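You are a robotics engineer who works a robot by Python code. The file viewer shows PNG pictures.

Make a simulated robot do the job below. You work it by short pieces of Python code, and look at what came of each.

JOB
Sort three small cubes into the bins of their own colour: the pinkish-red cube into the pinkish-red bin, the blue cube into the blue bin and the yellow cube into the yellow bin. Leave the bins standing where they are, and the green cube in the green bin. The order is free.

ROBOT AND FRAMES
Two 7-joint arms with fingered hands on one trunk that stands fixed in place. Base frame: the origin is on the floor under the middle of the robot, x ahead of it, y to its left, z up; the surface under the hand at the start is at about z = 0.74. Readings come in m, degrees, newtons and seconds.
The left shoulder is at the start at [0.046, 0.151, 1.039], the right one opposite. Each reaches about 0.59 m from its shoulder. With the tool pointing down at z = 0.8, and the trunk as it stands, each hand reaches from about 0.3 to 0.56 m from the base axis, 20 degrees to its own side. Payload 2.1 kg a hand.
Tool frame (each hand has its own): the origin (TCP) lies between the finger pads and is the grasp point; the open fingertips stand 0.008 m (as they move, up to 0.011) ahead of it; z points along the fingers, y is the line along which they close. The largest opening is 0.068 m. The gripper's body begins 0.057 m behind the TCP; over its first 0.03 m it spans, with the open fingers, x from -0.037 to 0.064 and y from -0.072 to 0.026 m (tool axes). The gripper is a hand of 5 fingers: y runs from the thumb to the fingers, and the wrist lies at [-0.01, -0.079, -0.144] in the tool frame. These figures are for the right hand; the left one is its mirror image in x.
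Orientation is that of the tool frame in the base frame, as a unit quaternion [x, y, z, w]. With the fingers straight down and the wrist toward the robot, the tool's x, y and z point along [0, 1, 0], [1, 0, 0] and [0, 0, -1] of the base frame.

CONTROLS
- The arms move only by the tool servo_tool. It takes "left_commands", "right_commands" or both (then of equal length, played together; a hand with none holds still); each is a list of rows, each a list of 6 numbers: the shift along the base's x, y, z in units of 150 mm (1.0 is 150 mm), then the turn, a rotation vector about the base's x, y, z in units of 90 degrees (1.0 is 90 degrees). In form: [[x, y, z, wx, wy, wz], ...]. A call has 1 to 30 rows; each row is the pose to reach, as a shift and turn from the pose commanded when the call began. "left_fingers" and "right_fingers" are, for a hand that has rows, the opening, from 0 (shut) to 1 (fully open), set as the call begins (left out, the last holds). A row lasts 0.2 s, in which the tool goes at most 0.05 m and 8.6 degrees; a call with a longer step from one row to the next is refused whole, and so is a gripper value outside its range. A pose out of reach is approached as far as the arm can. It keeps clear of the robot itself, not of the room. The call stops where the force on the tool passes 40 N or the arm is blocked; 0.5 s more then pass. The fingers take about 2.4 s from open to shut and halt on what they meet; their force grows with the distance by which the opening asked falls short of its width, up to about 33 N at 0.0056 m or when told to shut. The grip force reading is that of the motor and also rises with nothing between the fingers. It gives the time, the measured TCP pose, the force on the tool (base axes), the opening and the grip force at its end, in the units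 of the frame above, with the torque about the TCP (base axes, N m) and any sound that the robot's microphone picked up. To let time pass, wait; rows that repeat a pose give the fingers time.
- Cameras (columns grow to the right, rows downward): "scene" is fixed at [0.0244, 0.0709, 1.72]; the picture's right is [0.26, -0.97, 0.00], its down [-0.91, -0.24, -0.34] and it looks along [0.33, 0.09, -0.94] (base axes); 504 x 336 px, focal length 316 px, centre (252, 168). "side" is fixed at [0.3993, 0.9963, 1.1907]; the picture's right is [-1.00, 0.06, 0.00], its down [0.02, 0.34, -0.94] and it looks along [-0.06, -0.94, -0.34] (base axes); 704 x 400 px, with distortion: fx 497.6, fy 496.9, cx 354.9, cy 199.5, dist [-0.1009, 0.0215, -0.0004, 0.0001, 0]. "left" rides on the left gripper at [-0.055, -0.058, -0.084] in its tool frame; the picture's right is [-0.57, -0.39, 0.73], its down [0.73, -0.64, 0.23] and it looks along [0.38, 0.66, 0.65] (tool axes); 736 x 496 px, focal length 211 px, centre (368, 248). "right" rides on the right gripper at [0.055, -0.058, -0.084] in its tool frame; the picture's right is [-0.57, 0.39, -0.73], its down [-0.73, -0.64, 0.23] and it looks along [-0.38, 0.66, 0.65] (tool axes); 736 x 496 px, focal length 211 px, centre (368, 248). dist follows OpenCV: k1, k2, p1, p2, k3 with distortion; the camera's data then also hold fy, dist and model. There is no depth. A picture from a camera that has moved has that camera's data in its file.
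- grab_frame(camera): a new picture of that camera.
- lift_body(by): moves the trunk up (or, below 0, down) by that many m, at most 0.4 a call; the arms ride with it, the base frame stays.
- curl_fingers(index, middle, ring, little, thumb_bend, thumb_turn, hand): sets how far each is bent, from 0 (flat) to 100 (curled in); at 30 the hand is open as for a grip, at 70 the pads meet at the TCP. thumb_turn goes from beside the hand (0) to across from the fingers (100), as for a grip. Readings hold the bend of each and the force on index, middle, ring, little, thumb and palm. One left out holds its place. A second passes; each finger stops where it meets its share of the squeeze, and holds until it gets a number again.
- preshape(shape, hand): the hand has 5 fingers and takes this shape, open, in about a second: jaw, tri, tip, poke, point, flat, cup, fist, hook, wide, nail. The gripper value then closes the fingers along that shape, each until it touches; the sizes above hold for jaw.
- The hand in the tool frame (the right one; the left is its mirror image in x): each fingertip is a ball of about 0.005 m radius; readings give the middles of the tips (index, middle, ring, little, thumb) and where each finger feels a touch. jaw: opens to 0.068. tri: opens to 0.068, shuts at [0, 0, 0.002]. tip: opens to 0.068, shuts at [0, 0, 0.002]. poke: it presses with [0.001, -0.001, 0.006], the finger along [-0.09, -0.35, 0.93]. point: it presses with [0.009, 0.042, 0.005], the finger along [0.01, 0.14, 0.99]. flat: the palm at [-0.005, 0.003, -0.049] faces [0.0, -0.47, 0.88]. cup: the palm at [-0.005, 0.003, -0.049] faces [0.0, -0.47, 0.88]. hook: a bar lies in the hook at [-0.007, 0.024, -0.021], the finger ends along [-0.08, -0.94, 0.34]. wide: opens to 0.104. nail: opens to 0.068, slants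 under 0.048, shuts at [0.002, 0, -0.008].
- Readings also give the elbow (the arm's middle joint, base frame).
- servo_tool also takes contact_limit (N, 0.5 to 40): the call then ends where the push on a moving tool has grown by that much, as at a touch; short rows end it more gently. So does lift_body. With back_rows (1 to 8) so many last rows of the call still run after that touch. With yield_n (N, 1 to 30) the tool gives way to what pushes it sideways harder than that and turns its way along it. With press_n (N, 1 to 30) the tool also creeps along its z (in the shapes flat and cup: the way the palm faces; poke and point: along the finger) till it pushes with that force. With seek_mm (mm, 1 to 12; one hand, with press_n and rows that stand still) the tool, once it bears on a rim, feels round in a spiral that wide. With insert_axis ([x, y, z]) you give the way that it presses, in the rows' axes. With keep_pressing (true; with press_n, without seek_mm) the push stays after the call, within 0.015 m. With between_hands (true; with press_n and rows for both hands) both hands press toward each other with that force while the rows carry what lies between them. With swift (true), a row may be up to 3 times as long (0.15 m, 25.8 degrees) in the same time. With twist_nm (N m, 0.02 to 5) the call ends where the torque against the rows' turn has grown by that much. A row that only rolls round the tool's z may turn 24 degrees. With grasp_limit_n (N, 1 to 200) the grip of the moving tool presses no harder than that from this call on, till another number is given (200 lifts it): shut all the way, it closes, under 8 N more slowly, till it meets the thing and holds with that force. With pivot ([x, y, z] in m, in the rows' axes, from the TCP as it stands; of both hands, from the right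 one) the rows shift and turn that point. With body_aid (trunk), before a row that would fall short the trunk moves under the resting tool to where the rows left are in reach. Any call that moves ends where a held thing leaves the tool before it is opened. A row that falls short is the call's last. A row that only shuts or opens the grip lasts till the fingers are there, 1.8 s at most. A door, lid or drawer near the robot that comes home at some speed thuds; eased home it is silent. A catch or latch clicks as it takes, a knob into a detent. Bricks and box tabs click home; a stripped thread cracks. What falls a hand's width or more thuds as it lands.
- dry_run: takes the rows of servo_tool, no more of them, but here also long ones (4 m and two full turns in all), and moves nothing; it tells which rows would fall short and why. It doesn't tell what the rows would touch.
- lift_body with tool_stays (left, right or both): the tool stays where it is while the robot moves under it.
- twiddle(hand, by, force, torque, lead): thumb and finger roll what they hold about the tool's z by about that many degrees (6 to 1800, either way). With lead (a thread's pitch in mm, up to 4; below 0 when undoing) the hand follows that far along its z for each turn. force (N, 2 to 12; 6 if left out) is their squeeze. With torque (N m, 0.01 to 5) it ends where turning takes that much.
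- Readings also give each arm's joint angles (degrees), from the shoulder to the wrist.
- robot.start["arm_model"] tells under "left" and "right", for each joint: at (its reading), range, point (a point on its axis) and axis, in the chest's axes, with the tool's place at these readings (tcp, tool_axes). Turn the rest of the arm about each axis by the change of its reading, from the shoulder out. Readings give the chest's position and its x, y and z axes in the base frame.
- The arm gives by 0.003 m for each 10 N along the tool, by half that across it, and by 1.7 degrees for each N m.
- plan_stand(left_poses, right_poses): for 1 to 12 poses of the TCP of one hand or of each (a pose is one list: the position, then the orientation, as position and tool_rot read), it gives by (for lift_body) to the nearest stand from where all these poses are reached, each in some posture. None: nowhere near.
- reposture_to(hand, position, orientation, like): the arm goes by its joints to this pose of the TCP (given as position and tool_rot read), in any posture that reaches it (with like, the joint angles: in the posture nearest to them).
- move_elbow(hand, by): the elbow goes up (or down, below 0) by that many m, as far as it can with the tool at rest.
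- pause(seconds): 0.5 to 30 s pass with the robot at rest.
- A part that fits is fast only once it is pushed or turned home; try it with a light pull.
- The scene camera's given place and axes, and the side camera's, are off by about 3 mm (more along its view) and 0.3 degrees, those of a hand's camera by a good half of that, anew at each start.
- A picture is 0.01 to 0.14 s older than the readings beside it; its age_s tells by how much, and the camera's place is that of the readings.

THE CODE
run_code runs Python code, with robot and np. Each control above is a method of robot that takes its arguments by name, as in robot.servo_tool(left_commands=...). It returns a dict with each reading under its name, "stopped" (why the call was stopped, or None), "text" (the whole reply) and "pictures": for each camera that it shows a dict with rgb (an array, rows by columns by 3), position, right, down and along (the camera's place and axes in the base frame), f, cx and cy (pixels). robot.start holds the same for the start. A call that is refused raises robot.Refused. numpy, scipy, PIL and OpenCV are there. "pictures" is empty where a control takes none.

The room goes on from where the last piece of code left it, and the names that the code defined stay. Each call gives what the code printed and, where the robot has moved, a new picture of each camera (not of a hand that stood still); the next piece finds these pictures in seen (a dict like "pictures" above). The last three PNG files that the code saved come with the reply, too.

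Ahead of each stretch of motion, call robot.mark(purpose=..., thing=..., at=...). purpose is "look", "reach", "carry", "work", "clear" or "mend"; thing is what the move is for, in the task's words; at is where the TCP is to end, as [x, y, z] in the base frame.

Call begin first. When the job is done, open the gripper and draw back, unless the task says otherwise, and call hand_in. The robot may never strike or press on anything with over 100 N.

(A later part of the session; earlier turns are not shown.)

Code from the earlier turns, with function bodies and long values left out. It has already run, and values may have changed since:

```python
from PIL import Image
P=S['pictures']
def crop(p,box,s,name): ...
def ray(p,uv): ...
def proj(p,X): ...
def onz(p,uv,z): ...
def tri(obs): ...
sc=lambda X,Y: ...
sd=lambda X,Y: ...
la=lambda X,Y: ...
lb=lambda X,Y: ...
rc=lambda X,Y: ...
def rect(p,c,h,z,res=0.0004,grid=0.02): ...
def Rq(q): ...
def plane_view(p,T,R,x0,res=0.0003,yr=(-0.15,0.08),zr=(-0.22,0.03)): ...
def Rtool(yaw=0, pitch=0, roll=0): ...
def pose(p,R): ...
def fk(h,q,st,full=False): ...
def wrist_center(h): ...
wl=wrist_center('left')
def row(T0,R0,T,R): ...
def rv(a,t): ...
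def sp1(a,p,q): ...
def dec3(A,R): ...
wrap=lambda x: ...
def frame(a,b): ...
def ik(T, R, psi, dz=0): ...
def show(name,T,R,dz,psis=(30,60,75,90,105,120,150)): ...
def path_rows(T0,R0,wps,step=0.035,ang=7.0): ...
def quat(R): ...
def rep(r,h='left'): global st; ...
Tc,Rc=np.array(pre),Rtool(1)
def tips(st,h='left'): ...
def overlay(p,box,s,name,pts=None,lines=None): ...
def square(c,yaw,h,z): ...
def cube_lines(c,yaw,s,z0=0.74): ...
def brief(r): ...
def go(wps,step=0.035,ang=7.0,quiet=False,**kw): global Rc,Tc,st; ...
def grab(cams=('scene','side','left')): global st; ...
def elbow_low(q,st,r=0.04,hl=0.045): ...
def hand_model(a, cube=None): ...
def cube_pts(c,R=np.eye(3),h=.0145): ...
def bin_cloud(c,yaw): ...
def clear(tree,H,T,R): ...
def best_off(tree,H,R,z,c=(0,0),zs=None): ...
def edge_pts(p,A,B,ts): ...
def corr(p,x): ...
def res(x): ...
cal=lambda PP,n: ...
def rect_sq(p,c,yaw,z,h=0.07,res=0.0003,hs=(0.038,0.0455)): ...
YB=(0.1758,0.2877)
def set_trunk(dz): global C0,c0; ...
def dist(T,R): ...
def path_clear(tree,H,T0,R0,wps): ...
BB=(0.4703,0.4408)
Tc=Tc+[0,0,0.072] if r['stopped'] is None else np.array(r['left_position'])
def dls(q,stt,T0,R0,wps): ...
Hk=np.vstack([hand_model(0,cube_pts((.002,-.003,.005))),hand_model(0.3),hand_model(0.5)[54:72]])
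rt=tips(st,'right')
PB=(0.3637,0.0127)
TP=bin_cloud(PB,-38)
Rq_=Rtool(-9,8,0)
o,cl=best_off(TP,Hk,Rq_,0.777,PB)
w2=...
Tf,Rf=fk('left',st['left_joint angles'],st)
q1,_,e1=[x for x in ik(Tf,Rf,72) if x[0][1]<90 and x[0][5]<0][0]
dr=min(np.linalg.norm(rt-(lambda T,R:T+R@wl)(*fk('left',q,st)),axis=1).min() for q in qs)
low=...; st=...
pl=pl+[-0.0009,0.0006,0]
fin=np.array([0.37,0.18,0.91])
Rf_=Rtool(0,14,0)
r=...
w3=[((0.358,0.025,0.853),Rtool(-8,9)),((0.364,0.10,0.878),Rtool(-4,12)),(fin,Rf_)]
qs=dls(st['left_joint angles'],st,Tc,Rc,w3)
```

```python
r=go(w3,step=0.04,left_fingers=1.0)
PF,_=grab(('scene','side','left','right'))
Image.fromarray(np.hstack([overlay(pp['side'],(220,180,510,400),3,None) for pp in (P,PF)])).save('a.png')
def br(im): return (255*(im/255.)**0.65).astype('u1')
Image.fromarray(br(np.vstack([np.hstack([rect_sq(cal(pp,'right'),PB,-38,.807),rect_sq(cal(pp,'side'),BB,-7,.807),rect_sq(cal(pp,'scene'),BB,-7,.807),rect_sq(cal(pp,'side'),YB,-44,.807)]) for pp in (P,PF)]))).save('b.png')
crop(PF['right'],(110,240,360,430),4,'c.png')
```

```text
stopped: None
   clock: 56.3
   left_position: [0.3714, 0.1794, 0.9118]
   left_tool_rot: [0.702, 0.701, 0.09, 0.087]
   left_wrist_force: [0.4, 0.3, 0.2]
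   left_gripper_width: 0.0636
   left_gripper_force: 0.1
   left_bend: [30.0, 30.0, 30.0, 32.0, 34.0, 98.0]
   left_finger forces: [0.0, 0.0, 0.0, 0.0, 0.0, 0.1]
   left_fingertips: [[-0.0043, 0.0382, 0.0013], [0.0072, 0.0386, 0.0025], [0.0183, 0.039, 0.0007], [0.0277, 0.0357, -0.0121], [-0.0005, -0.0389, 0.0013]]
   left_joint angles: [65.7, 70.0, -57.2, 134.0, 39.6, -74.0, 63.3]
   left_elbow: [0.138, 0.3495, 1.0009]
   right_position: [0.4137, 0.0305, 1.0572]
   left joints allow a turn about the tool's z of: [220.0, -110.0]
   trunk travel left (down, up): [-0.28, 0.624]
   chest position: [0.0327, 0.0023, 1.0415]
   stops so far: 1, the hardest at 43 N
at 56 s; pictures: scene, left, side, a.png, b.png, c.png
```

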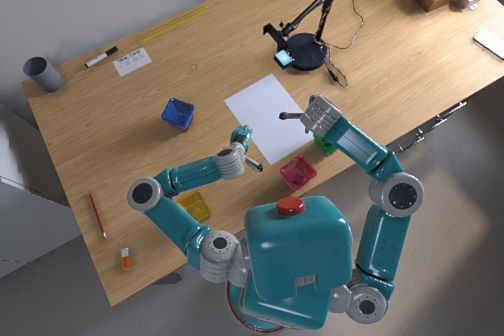

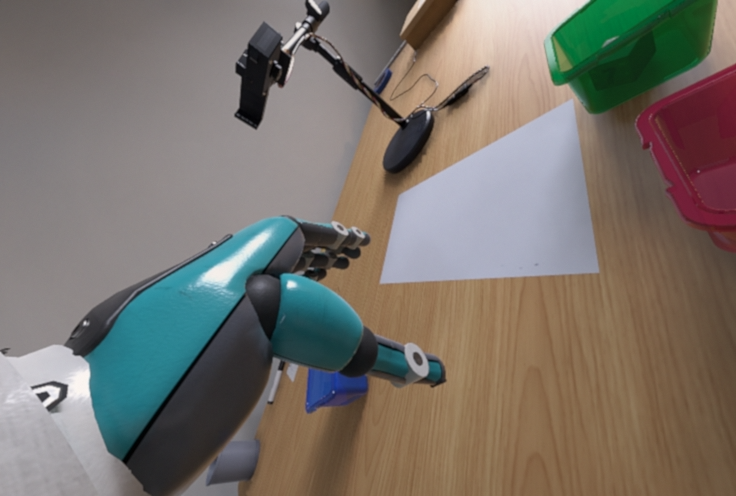

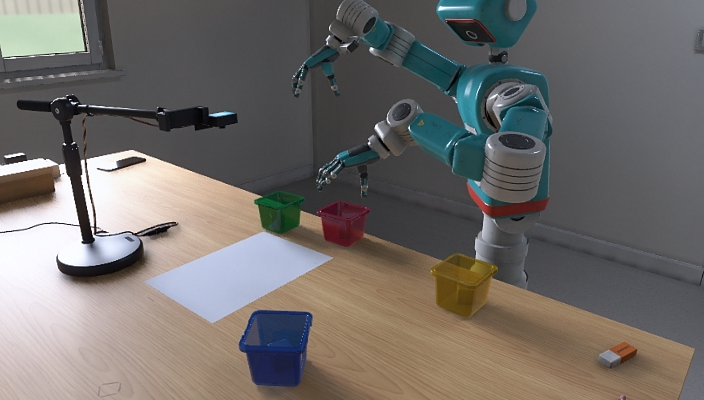

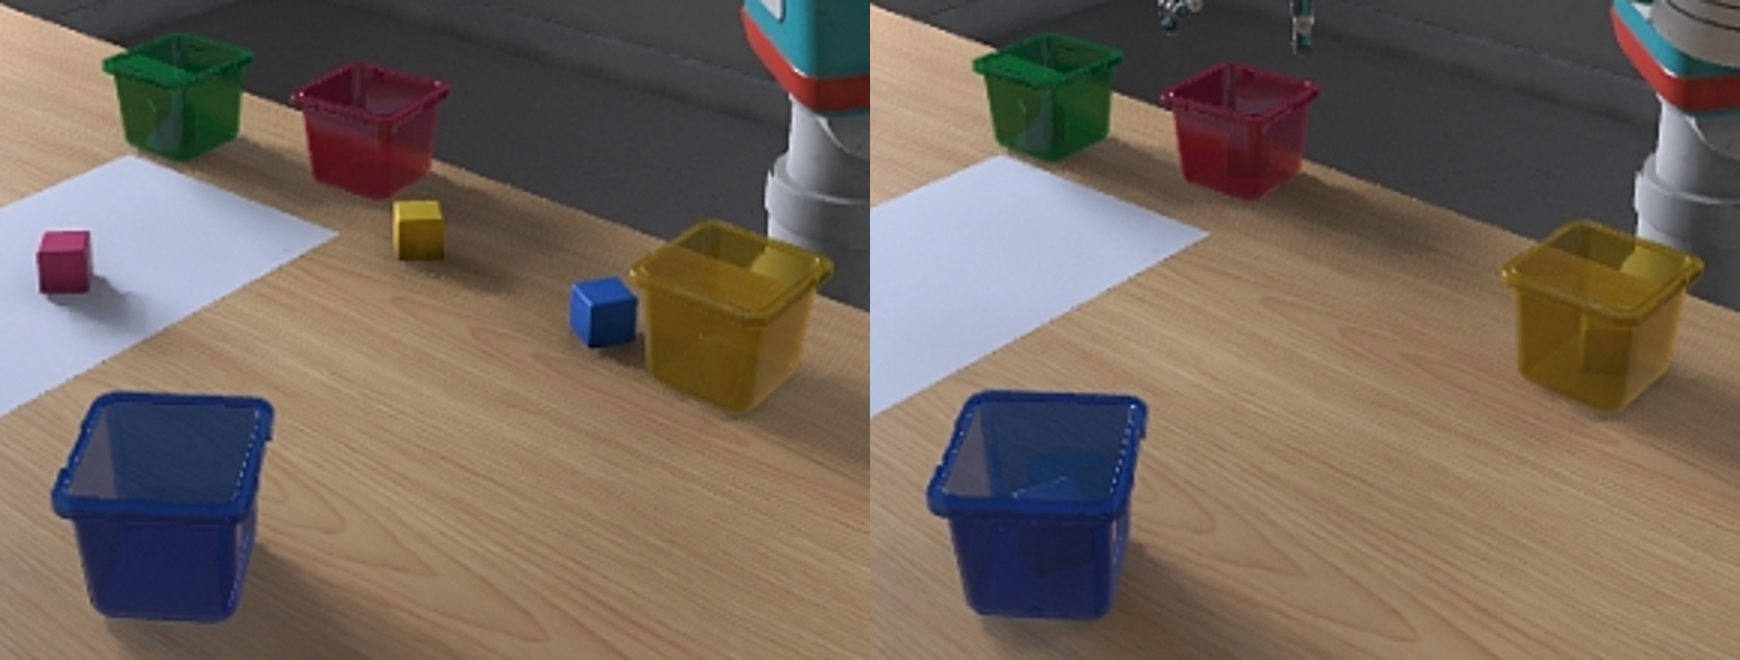

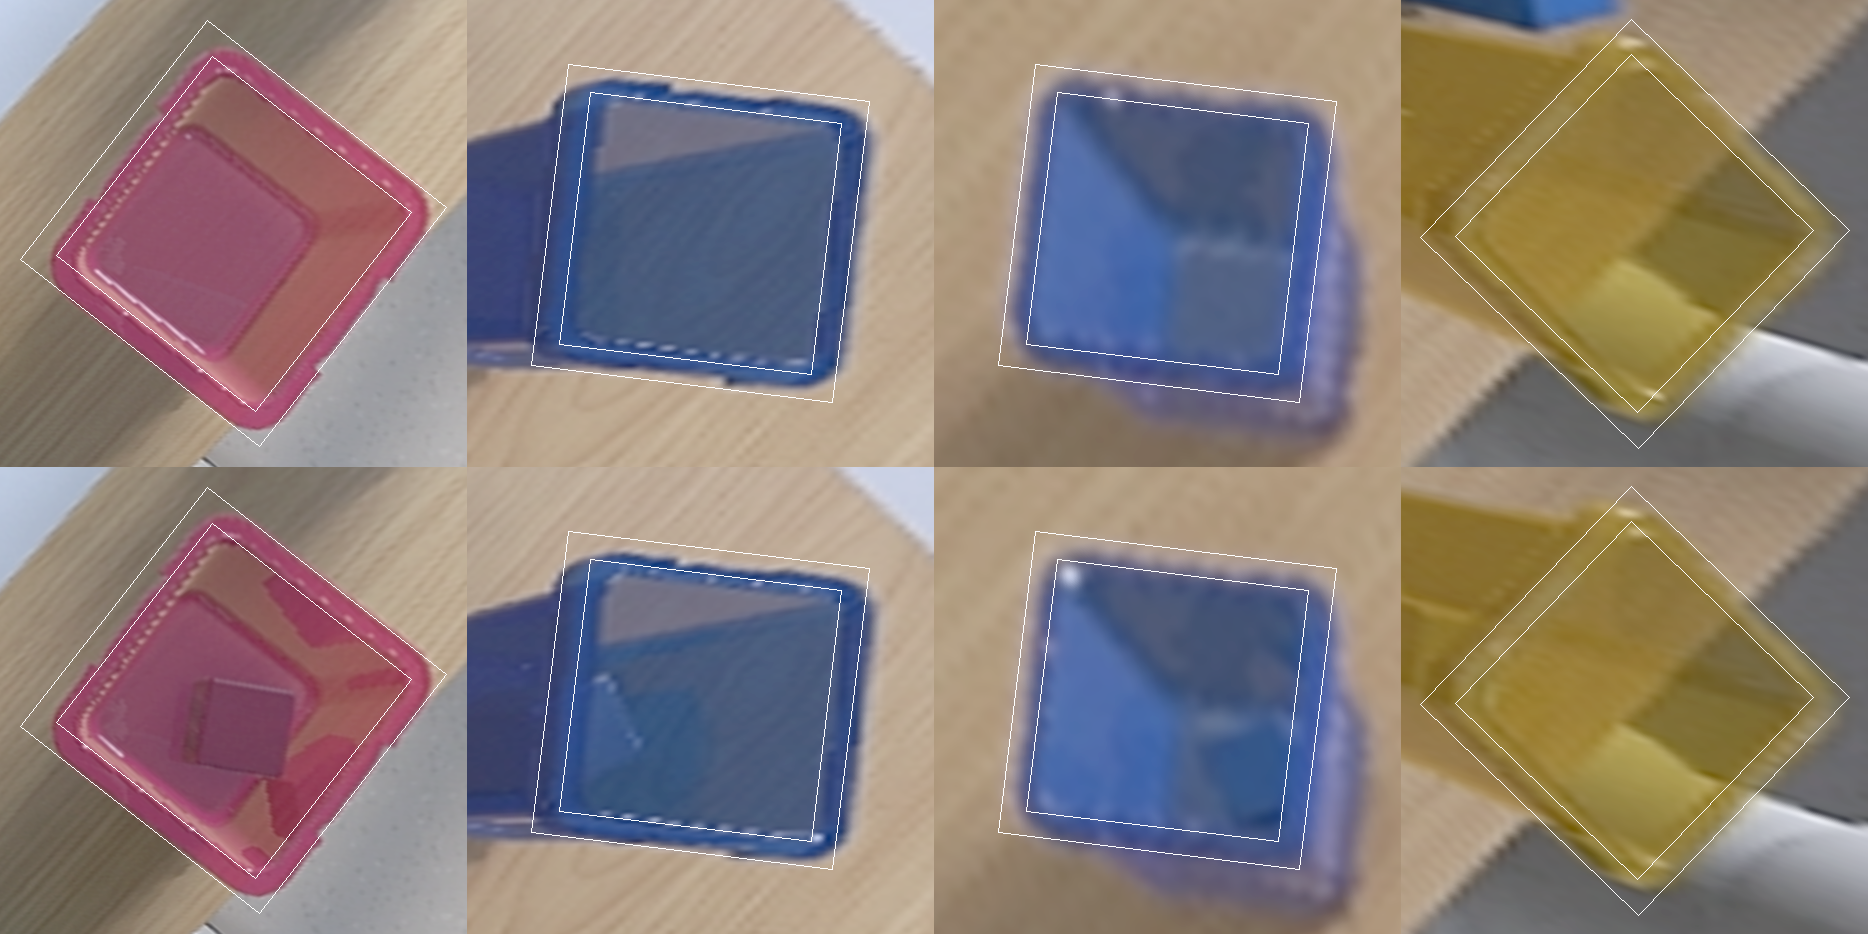

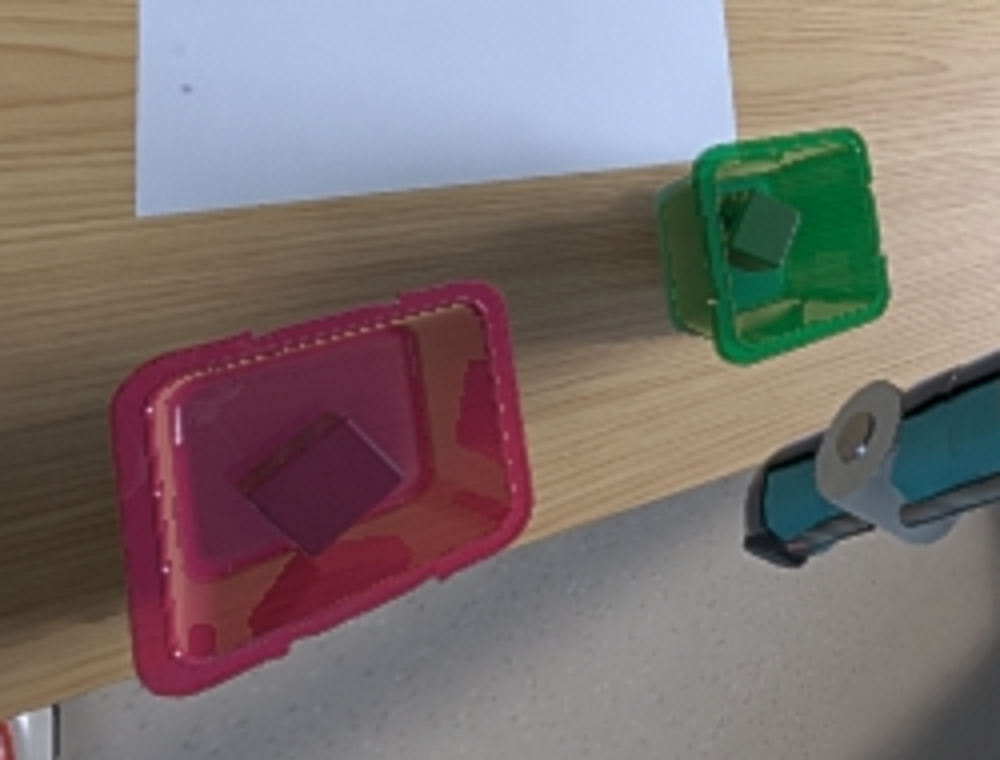

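Request:
hand_in()

```text
Handed in.
```

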